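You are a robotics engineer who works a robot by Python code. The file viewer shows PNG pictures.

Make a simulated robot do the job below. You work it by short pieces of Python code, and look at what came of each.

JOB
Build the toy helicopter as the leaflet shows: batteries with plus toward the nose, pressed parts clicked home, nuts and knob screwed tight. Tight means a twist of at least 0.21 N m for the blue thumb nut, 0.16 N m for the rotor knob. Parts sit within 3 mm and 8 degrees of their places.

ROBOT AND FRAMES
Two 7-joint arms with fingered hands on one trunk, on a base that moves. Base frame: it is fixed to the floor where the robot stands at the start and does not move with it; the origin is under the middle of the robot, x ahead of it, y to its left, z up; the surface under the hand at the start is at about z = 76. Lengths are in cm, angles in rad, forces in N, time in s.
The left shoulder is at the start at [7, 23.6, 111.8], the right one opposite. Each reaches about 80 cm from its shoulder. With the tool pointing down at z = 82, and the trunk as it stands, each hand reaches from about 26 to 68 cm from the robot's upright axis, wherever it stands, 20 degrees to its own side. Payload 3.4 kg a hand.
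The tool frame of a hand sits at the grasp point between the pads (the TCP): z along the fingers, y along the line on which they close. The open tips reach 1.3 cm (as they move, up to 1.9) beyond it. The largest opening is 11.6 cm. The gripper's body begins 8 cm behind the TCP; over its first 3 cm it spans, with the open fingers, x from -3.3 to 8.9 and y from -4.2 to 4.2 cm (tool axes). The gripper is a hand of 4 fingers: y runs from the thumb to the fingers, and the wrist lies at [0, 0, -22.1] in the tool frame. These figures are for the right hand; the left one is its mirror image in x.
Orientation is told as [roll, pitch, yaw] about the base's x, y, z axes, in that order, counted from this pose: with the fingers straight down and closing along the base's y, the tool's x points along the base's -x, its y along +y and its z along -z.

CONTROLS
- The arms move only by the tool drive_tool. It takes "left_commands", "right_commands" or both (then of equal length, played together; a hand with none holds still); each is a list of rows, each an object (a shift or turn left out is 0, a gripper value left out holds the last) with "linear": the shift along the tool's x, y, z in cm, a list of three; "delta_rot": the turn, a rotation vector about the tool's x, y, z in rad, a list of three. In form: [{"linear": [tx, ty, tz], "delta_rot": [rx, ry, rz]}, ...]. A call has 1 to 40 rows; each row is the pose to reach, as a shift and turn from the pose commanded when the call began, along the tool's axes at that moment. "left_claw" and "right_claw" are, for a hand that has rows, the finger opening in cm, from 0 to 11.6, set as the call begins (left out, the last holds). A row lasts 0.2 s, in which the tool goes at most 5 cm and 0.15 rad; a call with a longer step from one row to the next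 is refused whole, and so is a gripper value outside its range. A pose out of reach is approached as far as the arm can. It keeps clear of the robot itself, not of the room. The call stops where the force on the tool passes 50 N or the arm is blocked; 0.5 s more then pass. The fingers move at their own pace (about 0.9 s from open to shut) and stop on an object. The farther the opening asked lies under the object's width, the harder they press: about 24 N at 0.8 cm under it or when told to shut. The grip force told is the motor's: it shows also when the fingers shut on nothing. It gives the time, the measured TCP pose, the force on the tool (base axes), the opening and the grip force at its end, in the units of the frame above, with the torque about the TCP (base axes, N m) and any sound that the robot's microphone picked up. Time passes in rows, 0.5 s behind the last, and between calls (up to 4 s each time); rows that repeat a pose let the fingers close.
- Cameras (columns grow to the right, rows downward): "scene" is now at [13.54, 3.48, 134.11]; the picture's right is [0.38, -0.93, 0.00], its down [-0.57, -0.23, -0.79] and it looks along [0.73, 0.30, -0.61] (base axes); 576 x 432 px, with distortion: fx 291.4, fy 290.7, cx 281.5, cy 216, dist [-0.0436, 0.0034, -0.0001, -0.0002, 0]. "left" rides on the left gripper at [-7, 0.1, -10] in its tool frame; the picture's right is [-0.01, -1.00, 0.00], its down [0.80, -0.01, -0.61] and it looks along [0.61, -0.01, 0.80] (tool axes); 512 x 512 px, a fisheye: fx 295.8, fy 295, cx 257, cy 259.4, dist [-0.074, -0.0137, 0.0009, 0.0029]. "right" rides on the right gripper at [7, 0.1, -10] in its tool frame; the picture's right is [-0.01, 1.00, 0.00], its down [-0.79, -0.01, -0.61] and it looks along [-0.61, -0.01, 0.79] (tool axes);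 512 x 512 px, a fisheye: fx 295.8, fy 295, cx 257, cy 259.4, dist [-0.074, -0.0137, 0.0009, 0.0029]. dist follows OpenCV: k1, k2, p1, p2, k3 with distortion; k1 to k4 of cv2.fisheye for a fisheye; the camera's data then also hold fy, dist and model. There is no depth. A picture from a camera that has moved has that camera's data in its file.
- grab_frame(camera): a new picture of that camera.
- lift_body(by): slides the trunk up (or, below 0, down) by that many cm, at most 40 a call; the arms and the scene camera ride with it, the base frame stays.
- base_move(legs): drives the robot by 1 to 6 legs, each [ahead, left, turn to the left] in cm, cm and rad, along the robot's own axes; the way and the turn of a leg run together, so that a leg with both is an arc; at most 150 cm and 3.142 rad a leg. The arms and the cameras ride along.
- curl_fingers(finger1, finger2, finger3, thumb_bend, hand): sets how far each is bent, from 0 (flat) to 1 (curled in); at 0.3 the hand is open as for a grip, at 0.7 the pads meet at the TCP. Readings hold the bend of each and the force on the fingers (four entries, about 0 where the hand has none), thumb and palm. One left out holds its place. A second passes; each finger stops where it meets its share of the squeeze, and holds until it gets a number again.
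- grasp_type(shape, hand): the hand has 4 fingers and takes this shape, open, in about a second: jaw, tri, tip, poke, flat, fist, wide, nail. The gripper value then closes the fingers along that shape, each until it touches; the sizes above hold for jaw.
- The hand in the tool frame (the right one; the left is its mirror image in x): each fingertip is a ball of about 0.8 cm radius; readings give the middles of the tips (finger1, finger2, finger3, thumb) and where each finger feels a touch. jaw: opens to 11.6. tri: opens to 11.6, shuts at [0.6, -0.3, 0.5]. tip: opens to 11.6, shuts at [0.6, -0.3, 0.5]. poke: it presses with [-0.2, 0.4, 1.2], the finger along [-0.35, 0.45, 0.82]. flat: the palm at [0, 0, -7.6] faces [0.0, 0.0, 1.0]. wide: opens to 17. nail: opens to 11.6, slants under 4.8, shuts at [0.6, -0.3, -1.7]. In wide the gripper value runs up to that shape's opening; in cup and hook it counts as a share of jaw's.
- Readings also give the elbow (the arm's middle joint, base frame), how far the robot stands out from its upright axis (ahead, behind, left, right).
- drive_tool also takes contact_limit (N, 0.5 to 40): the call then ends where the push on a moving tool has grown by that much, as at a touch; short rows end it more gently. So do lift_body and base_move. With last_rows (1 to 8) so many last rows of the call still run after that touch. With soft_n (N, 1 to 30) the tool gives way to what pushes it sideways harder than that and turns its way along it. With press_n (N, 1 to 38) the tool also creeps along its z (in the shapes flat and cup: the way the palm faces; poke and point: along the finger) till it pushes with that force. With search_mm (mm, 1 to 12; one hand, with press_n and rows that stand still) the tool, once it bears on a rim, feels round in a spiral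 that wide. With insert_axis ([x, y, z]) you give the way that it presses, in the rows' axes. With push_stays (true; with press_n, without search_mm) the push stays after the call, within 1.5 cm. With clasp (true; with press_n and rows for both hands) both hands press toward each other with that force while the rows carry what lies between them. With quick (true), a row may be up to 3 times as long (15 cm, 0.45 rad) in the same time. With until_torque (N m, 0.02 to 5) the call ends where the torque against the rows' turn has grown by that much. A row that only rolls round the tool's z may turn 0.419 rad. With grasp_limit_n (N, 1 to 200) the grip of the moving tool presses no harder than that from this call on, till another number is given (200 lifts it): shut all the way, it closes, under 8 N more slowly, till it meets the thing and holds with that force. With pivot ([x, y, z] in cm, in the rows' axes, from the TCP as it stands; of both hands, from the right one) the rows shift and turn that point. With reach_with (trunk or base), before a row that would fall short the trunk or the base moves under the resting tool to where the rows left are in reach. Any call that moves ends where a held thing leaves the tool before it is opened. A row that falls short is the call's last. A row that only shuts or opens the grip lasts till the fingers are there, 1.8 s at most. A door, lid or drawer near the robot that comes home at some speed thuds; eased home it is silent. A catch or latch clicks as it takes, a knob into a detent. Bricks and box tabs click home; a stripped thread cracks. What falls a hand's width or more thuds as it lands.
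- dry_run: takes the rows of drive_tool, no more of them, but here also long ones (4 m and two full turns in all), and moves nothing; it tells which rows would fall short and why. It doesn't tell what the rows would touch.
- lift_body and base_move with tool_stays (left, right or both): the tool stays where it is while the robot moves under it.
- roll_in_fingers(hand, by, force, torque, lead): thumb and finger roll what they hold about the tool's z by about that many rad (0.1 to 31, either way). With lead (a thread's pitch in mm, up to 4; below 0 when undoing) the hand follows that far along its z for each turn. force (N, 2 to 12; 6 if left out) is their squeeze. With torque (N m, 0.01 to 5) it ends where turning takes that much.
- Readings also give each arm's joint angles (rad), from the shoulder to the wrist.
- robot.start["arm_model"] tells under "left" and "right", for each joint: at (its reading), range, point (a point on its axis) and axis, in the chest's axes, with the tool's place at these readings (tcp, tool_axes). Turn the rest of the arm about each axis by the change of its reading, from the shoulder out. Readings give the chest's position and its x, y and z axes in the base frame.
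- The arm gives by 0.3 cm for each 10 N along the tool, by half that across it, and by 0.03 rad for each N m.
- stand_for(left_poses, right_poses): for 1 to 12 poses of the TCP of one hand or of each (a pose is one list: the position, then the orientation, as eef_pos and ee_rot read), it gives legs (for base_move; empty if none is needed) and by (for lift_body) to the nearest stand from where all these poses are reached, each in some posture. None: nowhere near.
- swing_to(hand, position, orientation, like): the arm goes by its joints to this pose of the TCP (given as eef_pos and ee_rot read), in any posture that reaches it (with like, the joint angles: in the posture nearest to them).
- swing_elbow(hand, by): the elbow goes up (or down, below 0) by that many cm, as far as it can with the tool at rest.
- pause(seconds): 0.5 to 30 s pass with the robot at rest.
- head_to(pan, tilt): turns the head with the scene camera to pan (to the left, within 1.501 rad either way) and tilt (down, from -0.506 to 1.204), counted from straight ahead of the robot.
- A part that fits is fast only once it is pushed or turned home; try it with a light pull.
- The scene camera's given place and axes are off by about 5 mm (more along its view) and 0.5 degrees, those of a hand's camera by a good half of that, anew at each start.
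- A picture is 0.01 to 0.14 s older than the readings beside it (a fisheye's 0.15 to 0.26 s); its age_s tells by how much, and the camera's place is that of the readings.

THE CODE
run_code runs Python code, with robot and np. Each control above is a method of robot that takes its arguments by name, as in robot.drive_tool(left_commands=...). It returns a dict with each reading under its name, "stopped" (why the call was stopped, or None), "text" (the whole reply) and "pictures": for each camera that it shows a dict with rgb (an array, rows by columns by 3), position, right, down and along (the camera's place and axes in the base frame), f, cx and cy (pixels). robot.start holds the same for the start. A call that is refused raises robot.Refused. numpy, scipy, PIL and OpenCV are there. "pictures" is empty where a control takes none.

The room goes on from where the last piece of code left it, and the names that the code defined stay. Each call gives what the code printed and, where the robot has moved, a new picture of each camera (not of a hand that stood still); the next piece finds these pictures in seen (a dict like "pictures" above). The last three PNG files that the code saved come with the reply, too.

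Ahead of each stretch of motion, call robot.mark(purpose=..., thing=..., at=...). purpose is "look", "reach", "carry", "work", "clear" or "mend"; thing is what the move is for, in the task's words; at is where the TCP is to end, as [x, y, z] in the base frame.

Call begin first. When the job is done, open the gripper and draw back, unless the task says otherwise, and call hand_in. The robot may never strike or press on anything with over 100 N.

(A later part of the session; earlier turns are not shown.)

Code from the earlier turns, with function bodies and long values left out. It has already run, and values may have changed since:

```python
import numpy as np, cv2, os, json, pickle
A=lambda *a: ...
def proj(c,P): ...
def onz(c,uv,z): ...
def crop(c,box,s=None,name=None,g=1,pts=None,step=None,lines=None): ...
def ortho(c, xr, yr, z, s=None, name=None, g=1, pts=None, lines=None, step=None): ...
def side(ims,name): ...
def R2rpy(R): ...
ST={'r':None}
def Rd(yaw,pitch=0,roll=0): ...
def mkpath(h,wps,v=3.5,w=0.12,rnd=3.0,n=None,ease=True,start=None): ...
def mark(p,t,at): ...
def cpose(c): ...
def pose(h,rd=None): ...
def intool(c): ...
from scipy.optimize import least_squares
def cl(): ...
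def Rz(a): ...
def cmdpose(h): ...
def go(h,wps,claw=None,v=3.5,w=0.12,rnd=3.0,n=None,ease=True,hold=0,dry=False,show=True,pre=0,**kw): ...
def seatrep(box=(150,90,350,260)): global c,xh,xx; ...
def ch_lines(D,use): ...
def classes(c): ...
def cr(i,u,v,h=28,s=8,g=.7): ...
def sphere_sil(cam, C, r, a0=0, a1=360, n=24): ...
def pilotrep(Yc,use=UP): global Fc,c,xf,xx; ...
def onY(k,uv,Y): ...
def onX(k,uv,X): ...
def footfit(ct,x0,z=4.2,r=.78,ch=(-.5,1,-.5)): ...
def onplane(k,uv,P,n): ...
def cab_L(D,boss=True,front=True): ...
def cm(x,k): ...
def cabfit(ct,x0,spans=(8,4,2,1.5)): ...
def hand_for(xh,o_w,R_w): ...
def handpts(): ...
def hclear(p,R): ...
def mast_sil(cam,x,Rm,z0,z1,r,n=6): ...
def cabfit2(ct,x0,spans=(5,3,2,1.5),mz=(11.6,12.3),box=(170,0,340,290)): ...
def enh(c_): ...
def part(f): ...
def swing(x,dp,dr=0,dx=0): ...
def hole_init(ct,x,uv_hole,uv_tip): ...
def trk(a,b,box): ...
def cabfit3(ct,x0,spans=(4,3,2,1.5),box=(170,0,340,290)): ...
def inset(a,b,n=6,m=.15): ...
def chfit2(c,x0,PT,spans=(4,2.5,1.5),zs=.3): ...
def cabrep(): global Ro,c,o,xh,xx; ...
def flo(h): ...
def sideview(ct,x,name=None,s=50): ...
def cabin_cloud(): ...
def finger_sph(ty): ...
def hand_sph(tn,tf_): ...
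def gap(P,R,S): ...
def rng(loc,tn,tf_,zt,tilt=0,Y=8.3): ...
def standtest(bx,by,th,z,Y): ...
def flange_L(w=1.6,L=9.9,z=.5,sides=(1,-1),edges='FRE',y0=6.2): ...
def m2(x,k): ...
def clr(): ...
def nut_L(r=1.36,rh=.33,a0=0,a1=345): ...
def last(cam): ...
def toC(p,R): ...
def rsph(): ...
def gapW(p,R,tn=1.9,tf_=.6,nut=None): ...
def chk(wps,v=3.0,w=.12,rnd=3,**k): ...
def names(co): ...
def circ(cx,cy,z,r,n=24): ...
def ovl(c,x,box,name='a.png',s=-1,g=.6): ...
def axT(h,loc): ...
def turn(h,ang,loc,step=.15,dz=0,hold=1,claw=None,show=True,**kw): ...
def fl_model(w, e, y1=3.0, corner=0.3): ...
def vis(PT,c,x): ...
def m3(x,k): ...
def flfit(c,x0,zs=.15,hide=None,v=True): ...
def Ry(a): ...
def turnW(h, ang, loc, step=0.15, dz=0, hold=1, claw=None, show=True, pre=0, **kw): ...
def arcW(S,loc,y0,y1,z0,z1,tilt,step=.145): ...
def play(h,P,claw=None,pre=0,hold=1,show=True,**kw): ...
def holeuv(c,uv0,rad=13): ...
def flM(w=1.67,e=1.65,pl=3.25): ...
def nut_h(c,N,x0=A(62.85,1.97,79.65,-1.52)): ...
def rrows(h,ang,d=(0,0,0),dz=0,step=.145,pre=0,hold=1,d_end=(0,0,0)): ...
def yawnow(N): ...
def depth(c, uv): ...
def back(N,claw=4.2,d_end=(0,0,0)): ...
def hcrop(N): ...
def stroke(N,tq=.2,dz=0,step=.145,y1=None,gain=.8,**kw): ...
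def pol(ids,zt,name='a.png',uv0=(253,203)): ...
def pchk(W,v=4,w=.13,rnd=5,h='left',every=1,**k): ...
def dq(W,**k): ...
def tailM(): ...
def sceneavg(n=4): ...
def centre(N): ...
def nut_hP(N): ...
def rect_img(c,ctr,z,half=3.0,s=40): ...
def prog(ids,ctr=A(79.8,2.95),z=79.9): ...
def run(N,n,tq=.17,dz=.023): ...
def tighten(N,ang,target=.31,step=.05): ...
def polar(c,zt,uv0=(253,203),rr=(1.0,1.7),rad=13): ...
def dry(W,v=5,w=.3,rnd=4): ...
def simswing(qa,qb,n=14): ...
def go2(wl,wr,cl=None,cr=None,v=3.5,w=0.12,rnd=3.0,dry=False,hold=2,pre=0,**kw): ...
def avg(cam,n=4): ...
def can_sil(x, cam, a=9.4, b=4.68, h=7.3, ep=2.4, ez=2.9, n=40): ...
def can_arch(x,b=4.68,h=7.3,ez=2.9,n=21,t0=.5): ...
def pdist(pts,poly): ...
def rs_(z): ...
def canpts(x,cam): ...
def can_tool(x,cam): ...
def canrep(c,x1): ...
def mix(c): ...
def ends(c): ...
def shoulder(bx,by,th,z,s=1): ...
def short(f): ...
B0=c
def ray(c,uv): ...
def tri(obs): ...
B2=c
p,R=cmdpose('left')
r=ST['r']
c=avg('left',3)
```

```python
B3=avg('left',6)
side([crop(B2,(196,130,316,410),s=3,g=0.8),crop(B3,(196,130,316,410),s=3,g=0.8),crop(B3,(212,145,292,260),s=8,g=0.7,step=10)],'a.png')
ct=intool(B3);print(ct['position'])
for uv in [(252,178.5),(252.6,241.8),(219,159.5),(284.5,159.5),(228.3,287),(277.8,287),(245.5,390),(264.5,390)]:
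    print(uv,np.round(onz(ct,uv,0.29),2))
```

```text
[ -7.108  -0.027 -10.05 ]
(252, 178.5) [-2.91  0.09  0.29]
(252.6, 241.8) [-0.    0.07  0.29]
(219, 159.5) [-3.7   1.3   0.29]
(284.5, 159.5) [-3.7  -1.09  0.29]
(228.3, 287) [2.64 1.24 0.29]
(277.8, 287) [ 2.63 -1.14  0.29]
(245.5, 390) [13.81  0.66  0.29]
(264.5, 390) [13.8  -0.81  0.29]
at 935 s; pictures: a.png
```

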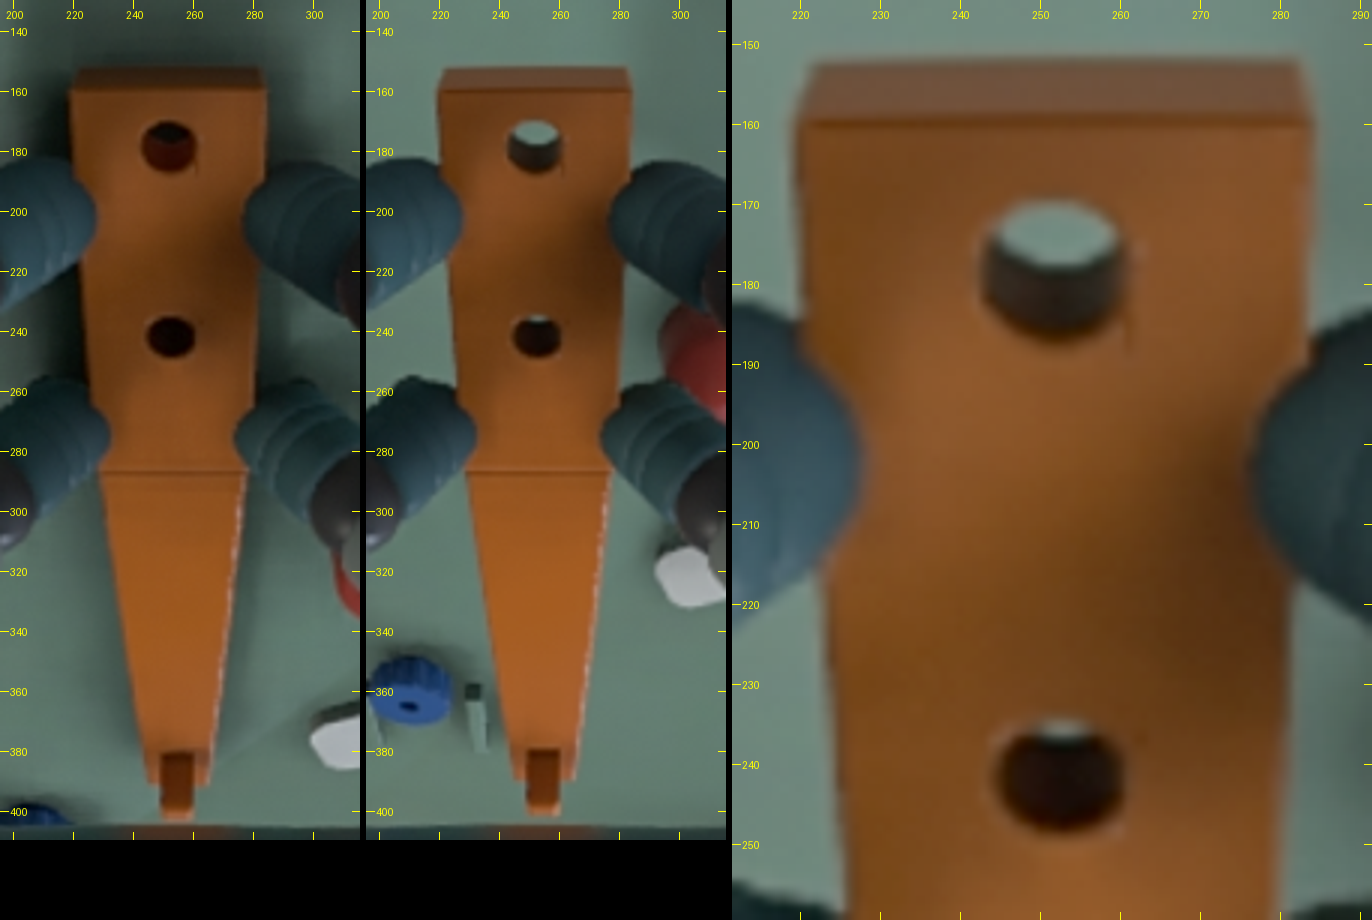

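```python
un=A([np.cos(-1.5235),np.sin(-1.5235),0])
stud=A([71.16,12.6,79.45])
H1=stud-4.6*un+A([0,0,5.0])
print(H1)
W=[(A([44,68,91]),Rd(1.35)),(A([62,46,94]),Rd(0.1)),(A([69.5,27,91]),Rd(-1.1)),(H1+A([0,1.5,1.5]),Rd(-1.53)),(H1,Rd(-1.533))]
pchk(W,v=3.5,w=0.12,rnd=4,every=3)
P=mkpath('left',W,3.5,0.12,4,start=cmdpose('left'))
print([np.round(p_+R_@A([14,0,1]),0).tolist() for p_,R_ in P[::3]])
```

```text
[70.943 17.195 84.45 ]
leaflet hand/arm, cabin: [(34.5, 26.4, 65.9), (29.4, 26.4, 59.8), (22.6, 26.4, 52.2), (17.6, 26.3, 45.2), (15.1, 24.6, 37.8), (13.9, 23.3, 31.5), (14.1, 21.9, 25.9), (15.4, 20.8, 20.4), (17.5, 19.3, 14.1), (19.1, 17.1, 7.3)]
q end [ 0.91  0.58 -1.34  1.62  1.02 -1.45  1.2 ]
dry 29 every row is in reach
[[40.0, 57.0, 84.0], [41.0, 53.0, 90.0], [42.0, 49.0, 91.0], [44.0, 47.0, 92.0], [47.0, 45.0, 93.0], [50.0, 44.0, 92.0], [54.0, 43.0, 91.0], [59.0, 41.0, 91.0], [65.0, 37.0, 88.0], [70.0, 32.0, 84.0]]
at 935 s; pictures: scene
```

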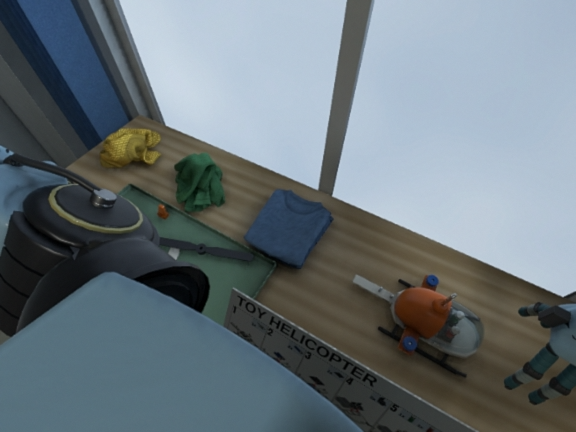

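```python
mark('carry','tail boom',[71.16,12.6,80.8])
go('left',W,v=3.5,w=0.12,rnd=4,hold=2)
c=avg('left',6);H1c=c;print(pose('left'),ST['r']['left_touch'])
crop(c,(190,40,316,200),s=6,g=0.8,step=10,name='a.png')
```

```text
t 942.7 | base [25.26, 12.3, -0.148] chest z 126.93 
  left [70.94, 17.1, 84.53] [-0.002, -0.005, -1.53] F [-0.6, 0.4, 0.5] T [-0.02, 0.0, 0.02] w 1.95 gf 11.8 ff [11.3, 11.6, 11.4, 0.0, 11.7, 0.1] tip
    tips [[-1.92, 1.77, 0.39], [1.87, 1.71, 0.43], [1.95, -1.73, 0.41], [-1.92, -1.69, 0.3]] q [0.787, 0.527, -1.196, 1.607, 0.911, -1.515, 1.155] elb [55.23, 43.8, 110.04]
  > left_mean force: [0.02, -0.1, -0.51]
  > left_touch: [[-1.96, 1.28, 0.3], [1.92, 1.17, 0.42], [1.93, -1.18, 0.43], [-1.79, -1.02, 0.43]]
(array([71.02 , 17.103, 84.609]), array([[-0.04 ,  0.999,  0.   ],
       [ 0.999,  0.04 , -0.007],
       [-0.007,  0.   , -1.   ]])) [[-1.96, 1.28, 0.3], [1.92, 1.17, 0.42], [1.93, -1.18, 0.43], [-1.79, -1.02, 0.43]]
at 943 s; pictures: scene, left, a.png
```

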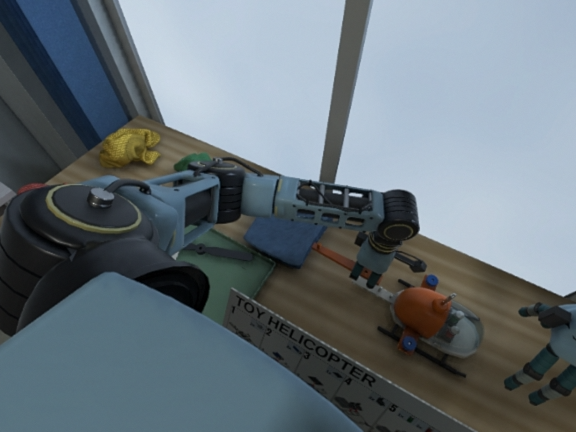

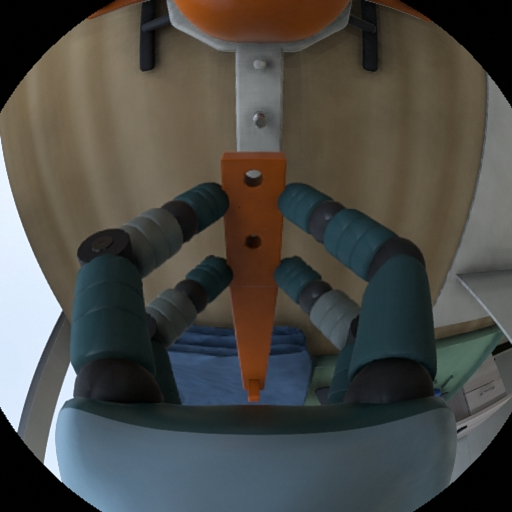

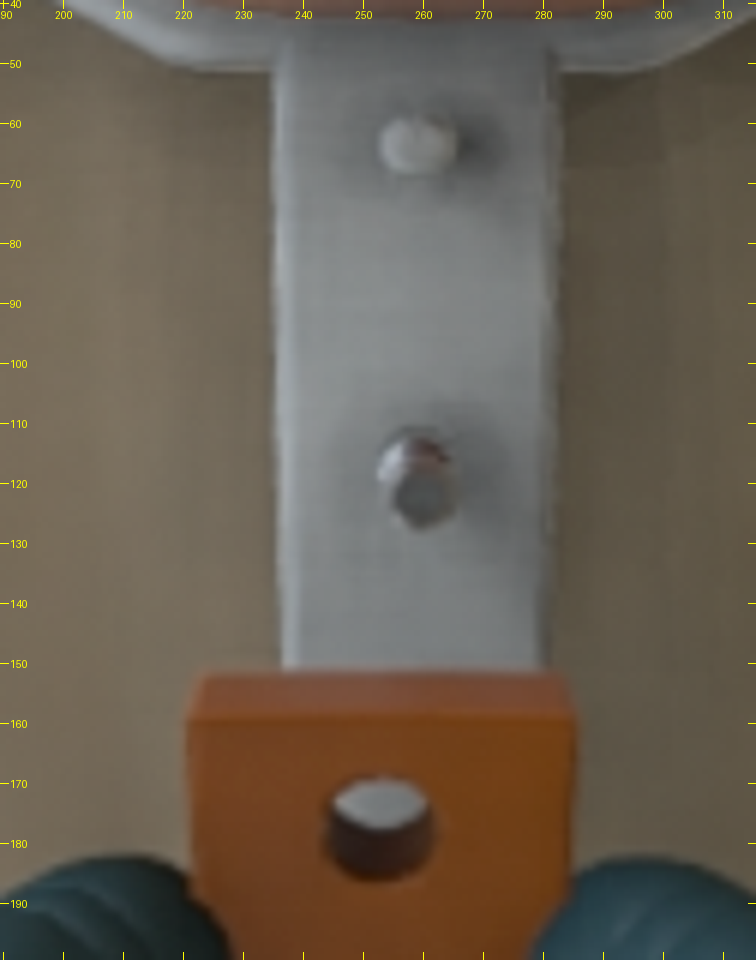

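```python
side([crop(c,(228,45,290,135),s=10,g=0.8,step=10),crop(c,(215,145,292,300),s=6,g=0.7,step=10),crop(c,(235,365,275,410),s=10,g=0.7,step=10)],'a.png')
print(c['position'])
for z0 in (79.3,79.45,79.6):
    print(z0,'pin',np.round(onz(c,(259.1,63.6),z0+1.1),2),'stud',np.round(onz(c,(259.8,122),z0+2.4),2),'edges',[np.round(onz(c,uv,z0-0.1)[:2],2) for uv in [(234.6,60),(283,60),(236.1,148),(281.3,148)]])
```

```text
[71.27  10.066 94.705]
79.3 pin [71.15  9.56 80.4 ] stud [70.99 12.44 81.7 ] edges [array([72.38,  9.33]), array([69.95,  9.21]), array([72.14, 14.44]), array([69.71, 14.32])]
79.45 pin [71.15  9.57 80.55] stud [70.99 12.41 81.85] edges [array([72.37,  9.34]), array([69.96,  9.22]), array([72.13, 14.4 ]), array([69.72, 14.28])]
79.6 pin [71.15  9.57 80.7 ] stud [71.   12.38 82.  ] edges [array([72.36,  9.35]), array([69.97,  9.22]), array([72.12, 14.36]), array([69.74, 14.24])]
at 943 s; pictures: a.png
```

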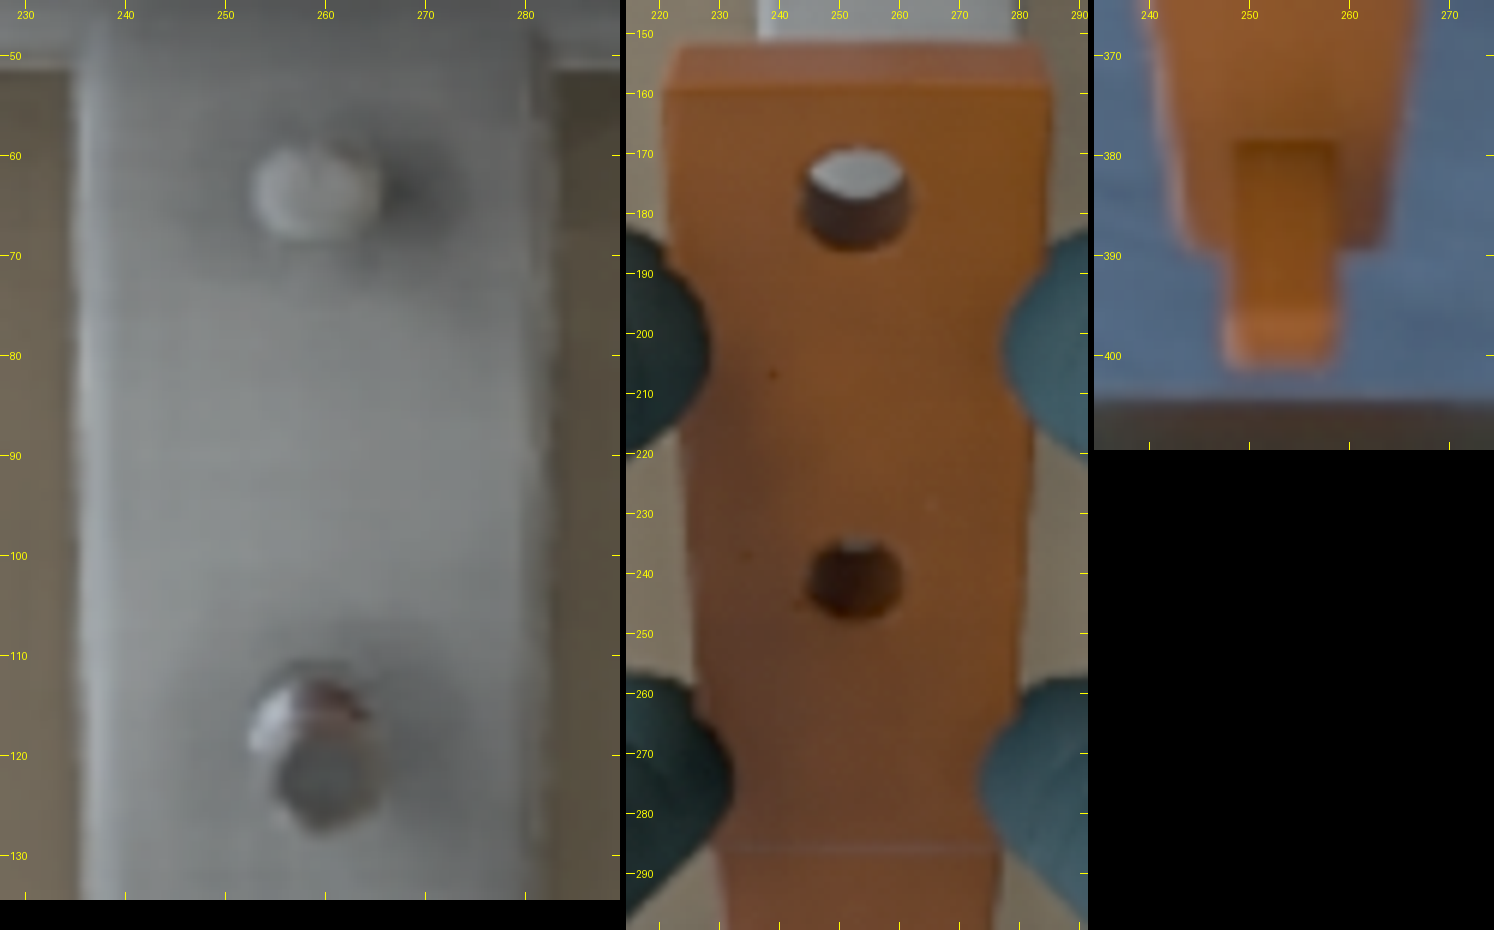

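```python
from scipy.spatial.transform import Rotation as Rot
def pnp(c,Pm,uv,x0,prior=None):
    def f(x):
        R_=Rot.from_rotvec(x[3:]).as_matrix()
        e=(proj(c,Pm@R_.T+x[:3])-uv).ravel()
        if prior is not None: e=np.concatenate([e,(x-x0)/A(prior)])
        return e
    s=least_squares(f,x0);return s.x,np.sqrt(np.mean(s.fun[:2*len(uv)]**2))
# model from B2 (boom flat on the floor), in tool axes of that moment made level
uv2=A([(252,178.5),(252.6,241.8),(219,159.5),(284.5,159.5),(228.3,287),(277.8,287),(244.5,391),(264.5,391)])
Pw=onz(B2,uv2,77.45);o=Pw[1];ax=(Pw[2]+Pw[3])/2-(Pw[6]+Pw[7])/2;ax/=np.linalg.norm(ax)
Rb=np.stack([ax,np.cross([0,0,1],ax),[0,0,1]],1);BM=(Pw-o)@Rb;print(np.round(BM,2))
uv3=A([(252.6,177.6),(252.7,241.0),(220.3,159.2),(285.7,159.2),(228.6,286),(277.5,286),(243.3,389.5),(263.3,389.5)])
p,R=pose('left')
x0=np.r_[p+R@A([0,.07,.29]),0,0,-1.53]
xb,e=pnp(c,BM,uv3,x0,prior=[1,1,1,.05,.1,1]);Rbw=Rot.from_rotvec(xb[3:]).as_matrix()
print(xb,e,'ypr',Rot.from_matrix(Rbw).as_euler('ZYX'))
pc,Rc_=cpose(c)
bt=Rc_.T@(xb[:3]-pc);Rbt=Rc_.T@Rbw;print('in tool',bt,Rbt)
```

```text
[[  2.91   0.     0.  ]
 [  0.     0.     0.  ]
 [  3.71   1.21   0.  ]
 [  3.69  -1.19   0.  ]
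 [ -2.64   1.2    0.  ]
 [ -2.64  -1.19   0.  ]
 [-14.04   0.79   0.  ]
 [-14.03  -0.77   0.  ]]
[71.074 17.096 84.26  -0.004 -0.017 -1.531] 0.19807871307227773 ypr [-1.531 -0.013  0.008]
in tool [-0.007  0.054  0.349] [[-1.     0.001  0.007]
 [ 0.001  1.    -0.008]
 [-0.007 -0.008 -1.   ]]
at 943 s; pictures: none, as the robot has not moved
```

```python
def hand_to(Pw,Rw,bt,Rbt):
    R=Rw@Rbt.T;return (A(Pw)-R@bt,R)
STUD=A([71.005,12.44,79.5]);AZ=-1.5234
T=hand_to(STUD+A([0,0,3.75]),Rz(AZ) if Rz(AZ).shape==(3,3) else None,bt,Rbt);print(T[0],R2rpy(T[1]))
go('left',[T],v=1.5,hold=2)
c=avg('left',6);H2c=c;pc,Rc_=cpose(c);print('hole2',pc+Rc_@bt,'hole1',pc+Rc_@(bt+Rbt@A([2.9,0,0])))
side([crop(c,(130,90,380,260),s=4,g=0.7,step=10)],'a.png')
```

```text
[70.953 12.442 83.599] [-0.008  0.007 -1.524]
t 944.1 | base [25.26, 12.3, -0.148] chest z 126.93 
  left [70.8, 12.42, 83.58] [-0.008, 0.013, -1.529] F [-0.9, 0.5, -0.3] T [-0.01, 0.01, 0.01] w 1.95 gf 12.0 ff [11.3, 11.7, 11.3, 0.1, 11.6, 0.1] tip
    tips [[-1.92, 1.77, 0.39], [1.87, 1.71, 0.43], [1.95, -1.73, 0.41], [-1.92, -1.69, 0.3]] q [0.813, 0.351, -1.227, 1.452, 0.869, -1.529, 1.183] elb [56.25, 38.6, 109.05]
  > left_mean force: [-0.31, -0.58, -0.32]
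  > left_touch: [[-1.96, 1.26, 0.33], [1.91, 1.24, 0.33], [1.9, -1.18, 0.4], [-1.75, -1.11, 0.43]]
hole2 [70.926 12.326 83.225] hole1 [71.05   9.428 83.203]
at 944 s; pictures: scene, left, a.png
```

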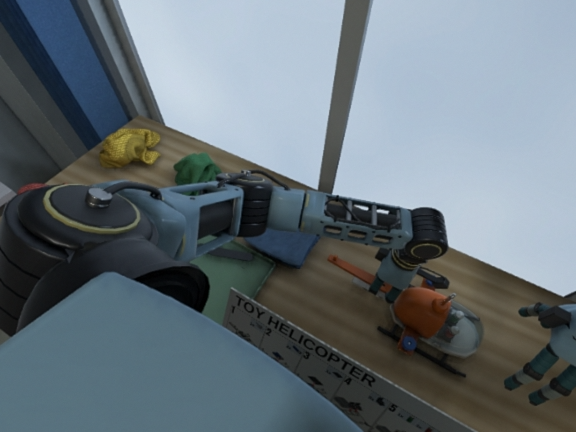

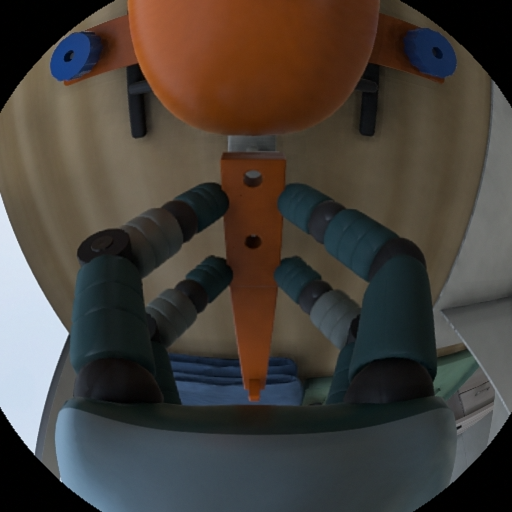

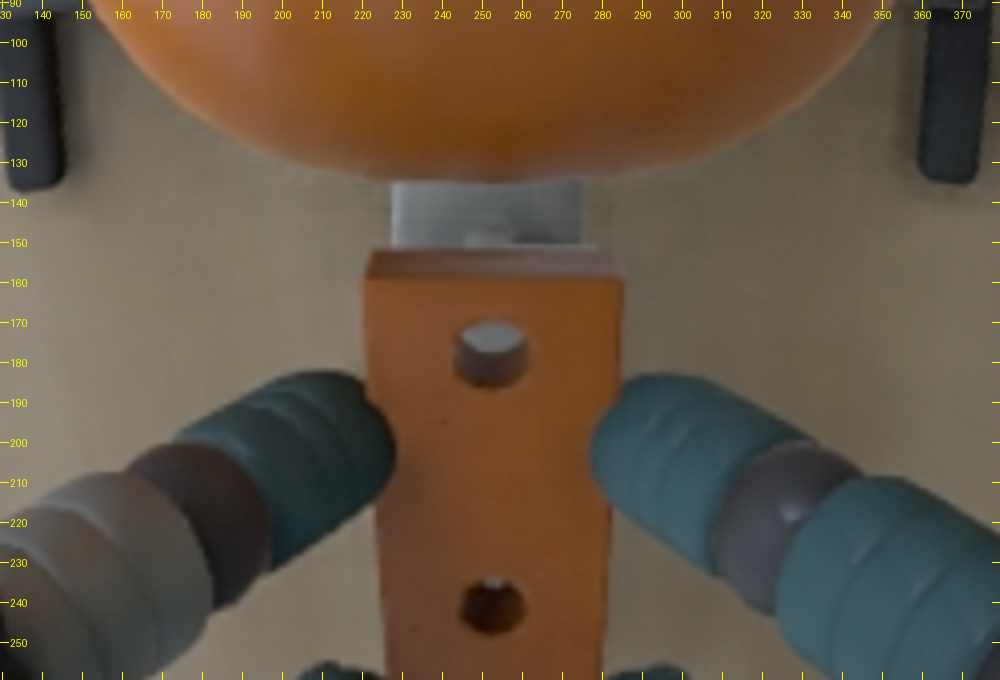

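```python
side([crop(enh(c) if False else c,(220,128,290,165),s=16,g=0.8,step=5)],'a.png')
a=onz(c,(227.2,141),79.45);b=onz(c,(276,141),79.45);print(a,b,(a+b)/2,np.linalg.norm(a-b))
f=onz(c,(251.8,146.5),79.5);print('pin front',f,'-> centre',f-0.3*un)
for nm,u1,u2 in [('skidL',(146.5,70.3),(138.5,137.3)),('skidR',(369.5,70.3),(366.5,135.6))]:
    print(nm,onz(H1c,u1,76.6),onz(H2c,u2,76.6),tri([(H1c,u1),(H2c,u2)]))
```

```text
[72.338  9.002 79.45 ] [69.961  8.904 79.45 ] [71.149  8.953 79.45 ] 2.378344389076545
pin front [71.125  9.249 79.5  ] -> centre [71.111  9.549 79.5  ]
skidL [78.109  9.436 76.6  ] [78.133  9.304 76.6  ] (array([78.301,  9.418, 76.143]), [0.02, 0.02])
skidR [64.249  8.742 76.6  ] [64.154  8.604 76.6  ] (array([64.015,  8.702, 76.137]), [0.05, 0.05])
at 944 s; pictures: a.png
```

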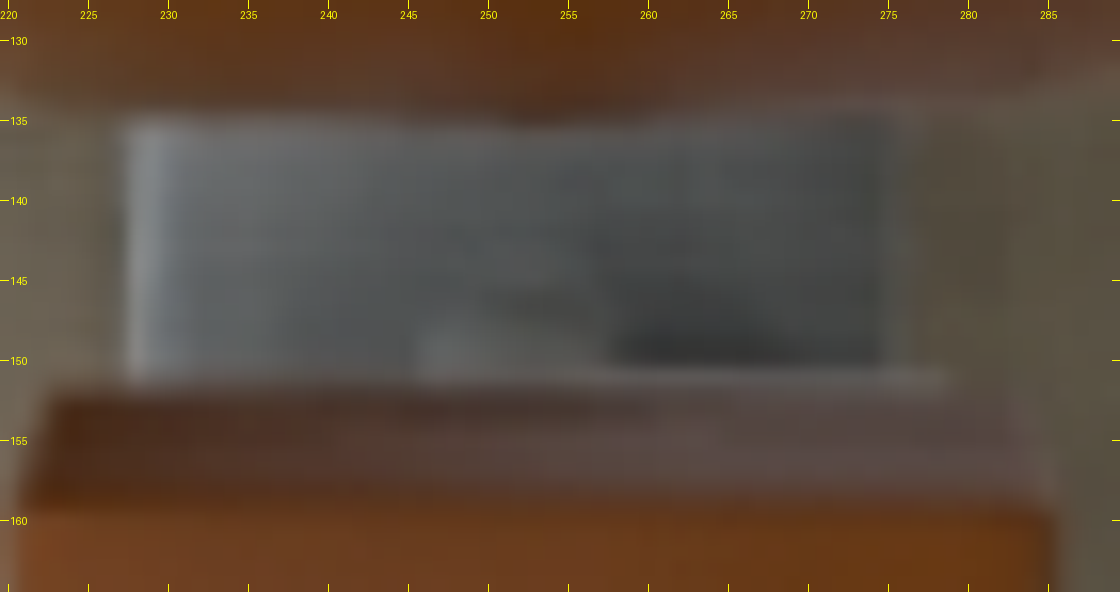

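```python
STUD=A([70.985,12.41,79.5])
def rep_boom():
    pc,Rc_=pose('left');h2=pc+Rc_@bt;h1=pc+Rc_@(bt+Rbt@A([2.9,0,0]))
    print('hole2',np.round(h2-STUD,2),'hole1',np.round(h1-STUD-2.9*un,2),'F',ST['r'].get('left_mean force',ST['r']['left_force']))
T1=hand_to(STUD+A([0,0,3.55]),Rz(AZ),bt,Rbt);T2=hand_to(STUD+A([0,0,2.4]),Rz(AZ),bt,Rbt)
go('left',[T1,T2],v=0.3,rnd=0,ease=False,hold=2,contact_limit=2.5)
rep_boom()
```

```text
t 945.7 | base [25.26, 12.3, -0.148] chest z 126.93 
  left [70.97, 12.46, 82.23] [-0.001, 0.007, -1.521] F [-1.4, -0.2, -0.2] T [-0.02, 0.01, 0.01] w 1.95 gf 11.8 ff [11.1, 11.9, 11.6, 0.0, 11.6, 0.0] tip
    tips [[-1.92, 1.77, 0.39], [1.87, 1.71, 0.43], [1.95, -1.73, 0.41], [-1.92, -1.69, 0.3]] q [0.796, 0.346, -1.232, 1.421, 0.853, -1.491, 1.176] elb [55.79, 38.41, 108.97]
  > left_mean force: [-0.83, 0.2, -0.27]
  > left_touch: [[-1.91, 1.21, 0.44], [1.94, 1.18, 0.38], [1.94, -1.21, 0.4], [-1.87, -1.07, 0.4]]
hole2 [ 0.12 -0.02  2.38] hole1 [ 0.14 -0.02  2.39] F [-0.83, 0.2, -0.27]
at 946 s; pictures: scene, left
```

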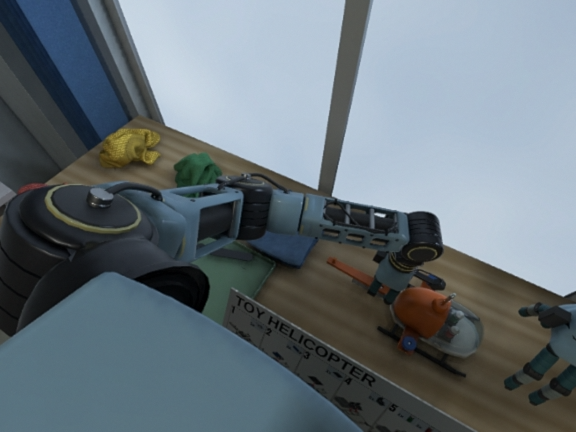

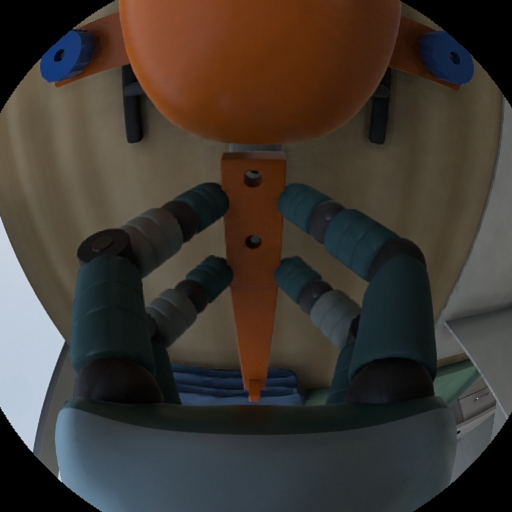

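```python
c=avg('left',4)
im1=crop(c,(215,135,292,260),s=7,g=0.7,step=10)
T3=hand_to(STUD+A([-0.02,0,2.1]),Rz(AZ-0.003),bt,Rbt);T4=hand_to(STUD+A([-0.02,0,0.85]),Rz(AZ-0.003),bt,Rbt)
go('left',[T3,T4],v=0.3,rnd=0,ease=False,hold=2,contact_limit=2.5)
rep_boom()
c=avg('left',4)
side([im1,crop(c,(215,135,292,260),s=7,g=0.7,step=10)],'a.png')
```

```text
t 947.8 | base [25.26, 12.3, -0.148] chest z 126.92 | STOP: stopped in row 8 (left hand): the force on the tool changed by as much as was asked; the commanded pose now li
  left [70.79, 12.38, 80.76] [-0.016, 0.01, -1.529] F [-0.1, -0.1, -0.7] T [0.04, -0.01, -0.03] w 1.95 gf 12.2 ff [11.8, 12.0, 11.8, 0.0, 11.7, 0.0] tip
    tips [[-1.92, 1.77, 0.39], [1.87, 1.71, 0.43], [1.95, -1.73, 0.41], [-1.92, -1.69, 0.3]] q [0.782, 0.328, -1.239, 1.372, 0.85, -1.464, 1.148] elb [55.89, 38.17, 108.43]
  > left_mean force: [2.24, 0.03, 0.84]
  > left_touch: [[-1.86, 1.26, 0.4], [1.9, 1.16, 0.41], [1.9, -1.22, 0.43], [-1.82, -1.11, 0.47]]
hole2 [-0.02 -0.02  0.98] hole1 [-0.04 -0.02  0.97] F [2.24, 0.03, 0.84]
at 948 s; pictures: scene, left, a.png
```

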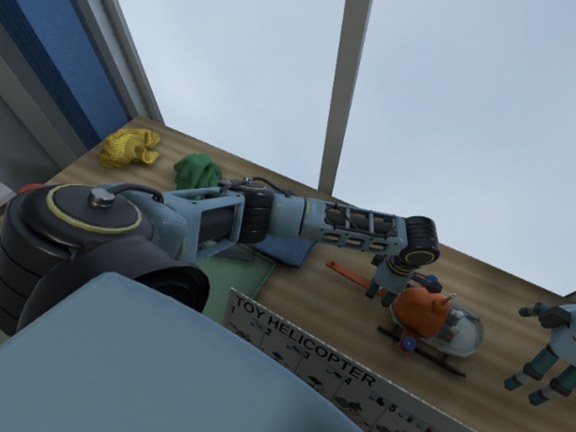

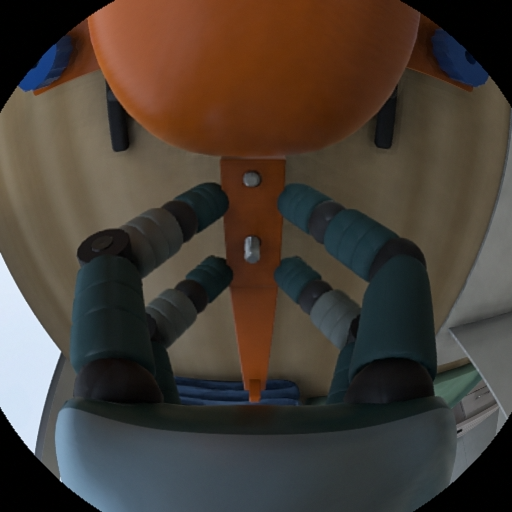

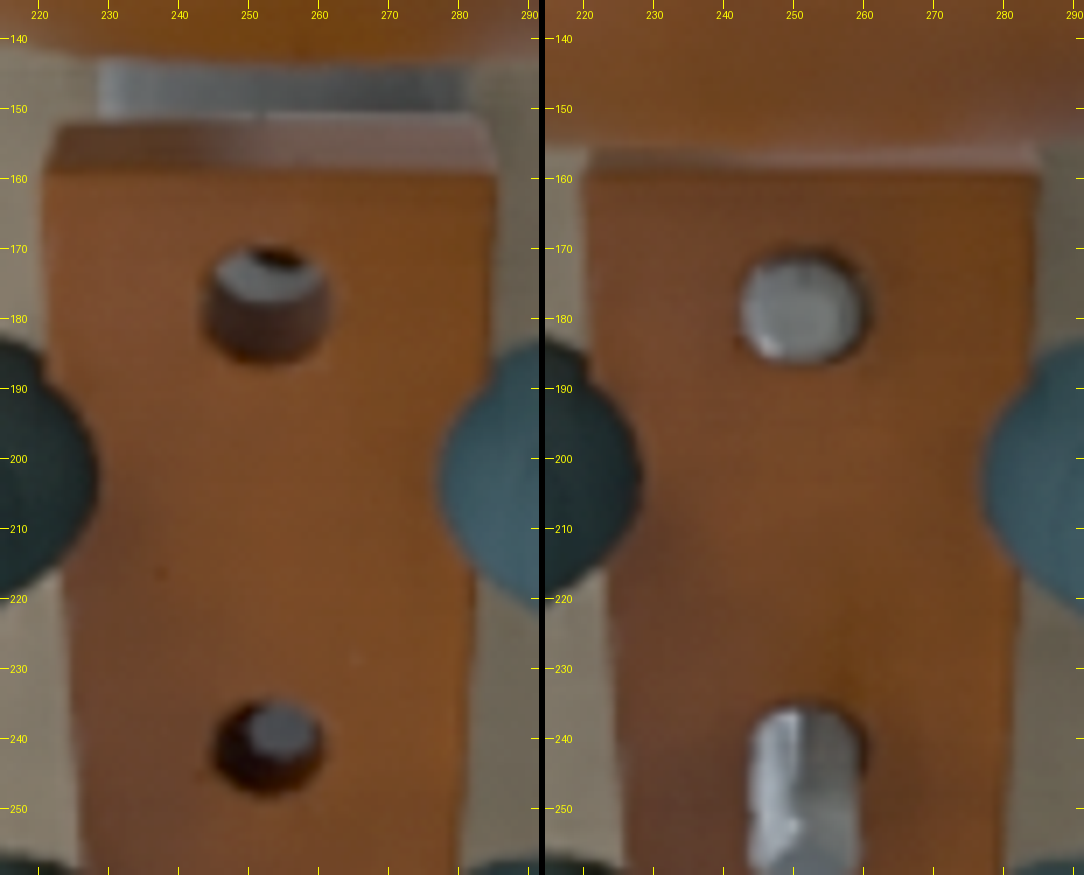

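```python
p,R=cmdpose('left');print(p,pose('left')[0])
mark('work','tail boom',p+A([0.06,0,-0.2]))
go('left',[(p+A([0.07,0,-0.22]),R)],n=2,ease=False,hold=3,contact_limit=5)
rep_boom()
c=avg('left',4);crop(c,(215,135,292,300),s=6,g=0.7,step=10,name='a.png')
```

```text
[70.916 12.396 80.825] [70.916 12.396 80.825]
t 949.0 | base [25.26, 12.3, -0.148] chest z 126.93 
  left [70.83, 12.52, 80.76] [-0.015, 0.01, -1.529] F [0.3, 0.9, 4.1] T [0.06, -0.06, 0.02] w 1.96 gf 12.3 ff [11.7, 12.7, 12.3, 0.0, 11.8, 0.0] tip
    tips [[-1.92, 1.77, 0.39], [1.87, 1.71, 0.43], [1.95, -1.73, 0.41], [-1.92, -1.69, 0.3]] q [0.782, 0.326, -1.239, 1.368, 0.848, -1.463, 1.148] elb [55.64, 38.3, 108.82]
  > left_mean force: [0.26, 1.01, 3.45]
  > left_touch: [[-1.9, 1.23, 0.45], [1.84, 1.17, 0.43], [1.87, -1.19, 0.38], [-1.82, -1.15, 0.41]]
hole2 [ 0.   -0.02  0.93] hole1 [-0.02 -0.02  0.92] F [0.26, 1.01, 3.45]
at 949 s; pictures: scene, a.png
```

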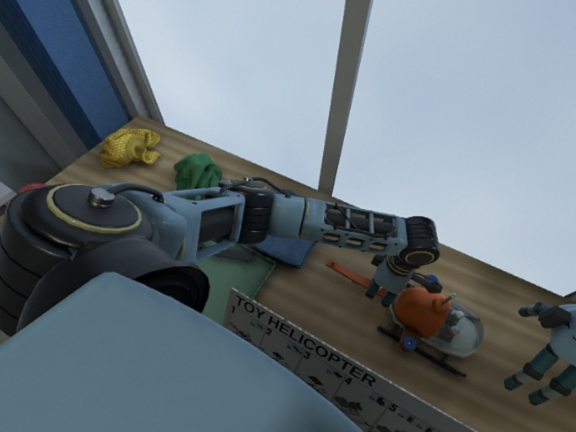

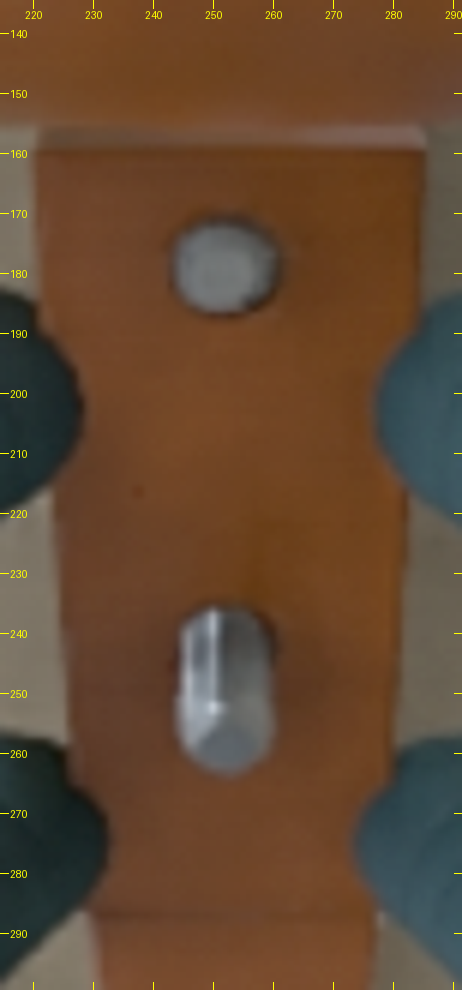

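```python
print([(j['range']) for j in robot.start['arm_model']['left']['joints']] if 'joints' in robot.start['arm_model']['left'] else robot.start['arm_model']['left'])
a=crop(B0,(160,320,260,385),s=8,g=0.7,step=10)
b=ortho(B0,(28,44),(44,60),76.45,s=36,g=0.7,step=1)
side([a,b],'a.png')
print('stud top in tool', onz(intool(c),(252.2,258.5),-0.9),onz(intool(c),(252.2,258.5),-1.0))
print(N if 'N' in globals() else None)
```

```text
{'at': [0.67248, 2.00277, -0.76027, 1.46835, -1.2343, 1.56521, -1.96053], 'range': [[-1.15192, 2.96706], [-0.40143, 2.56563], [-2.56563, 2.56563], [0.03491, 2.51327], [-2.86234, 2.86234], [-2.00713, 2.00713], [-3.00197, 3.00197]], 'point': [[6.78, 16.81, 0.04], [6.78, 23.5, 0.05], [4.63, 30.94, 2.74], [2.37, 49.15, 8.91], [10.32, 55.35, 9.84], [29.41, 63.19, 9.79], [29.43, 63.19, 4.29]], 'axis': [[0.0, -1.0, -0.001], [0.7811, -0.0006, 0.6245], [0.2615, -0.9078, -0.328], [-0.1274, 0.3044, -0.944], [-0.925, -0.3799, 0.0023], [-0.3799, 0.925, -0.0003], [-0.0031, -0.0009, 1.0]], 'slides': [False, False, False, False, False, False, False], 'tcp': [29.48, 63.21, -12.35], 'tool_axes': [[-1.0, 0.0, -0.0031], [0.0, 1.0, 0.0009], [0.0031, 0.0009, -1.0]]}
stud top in tool [-0.025  0.074 -0.9  ] [-0.102  0.072 -1.   ]
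None
at 949 s; pictures: a.png
```

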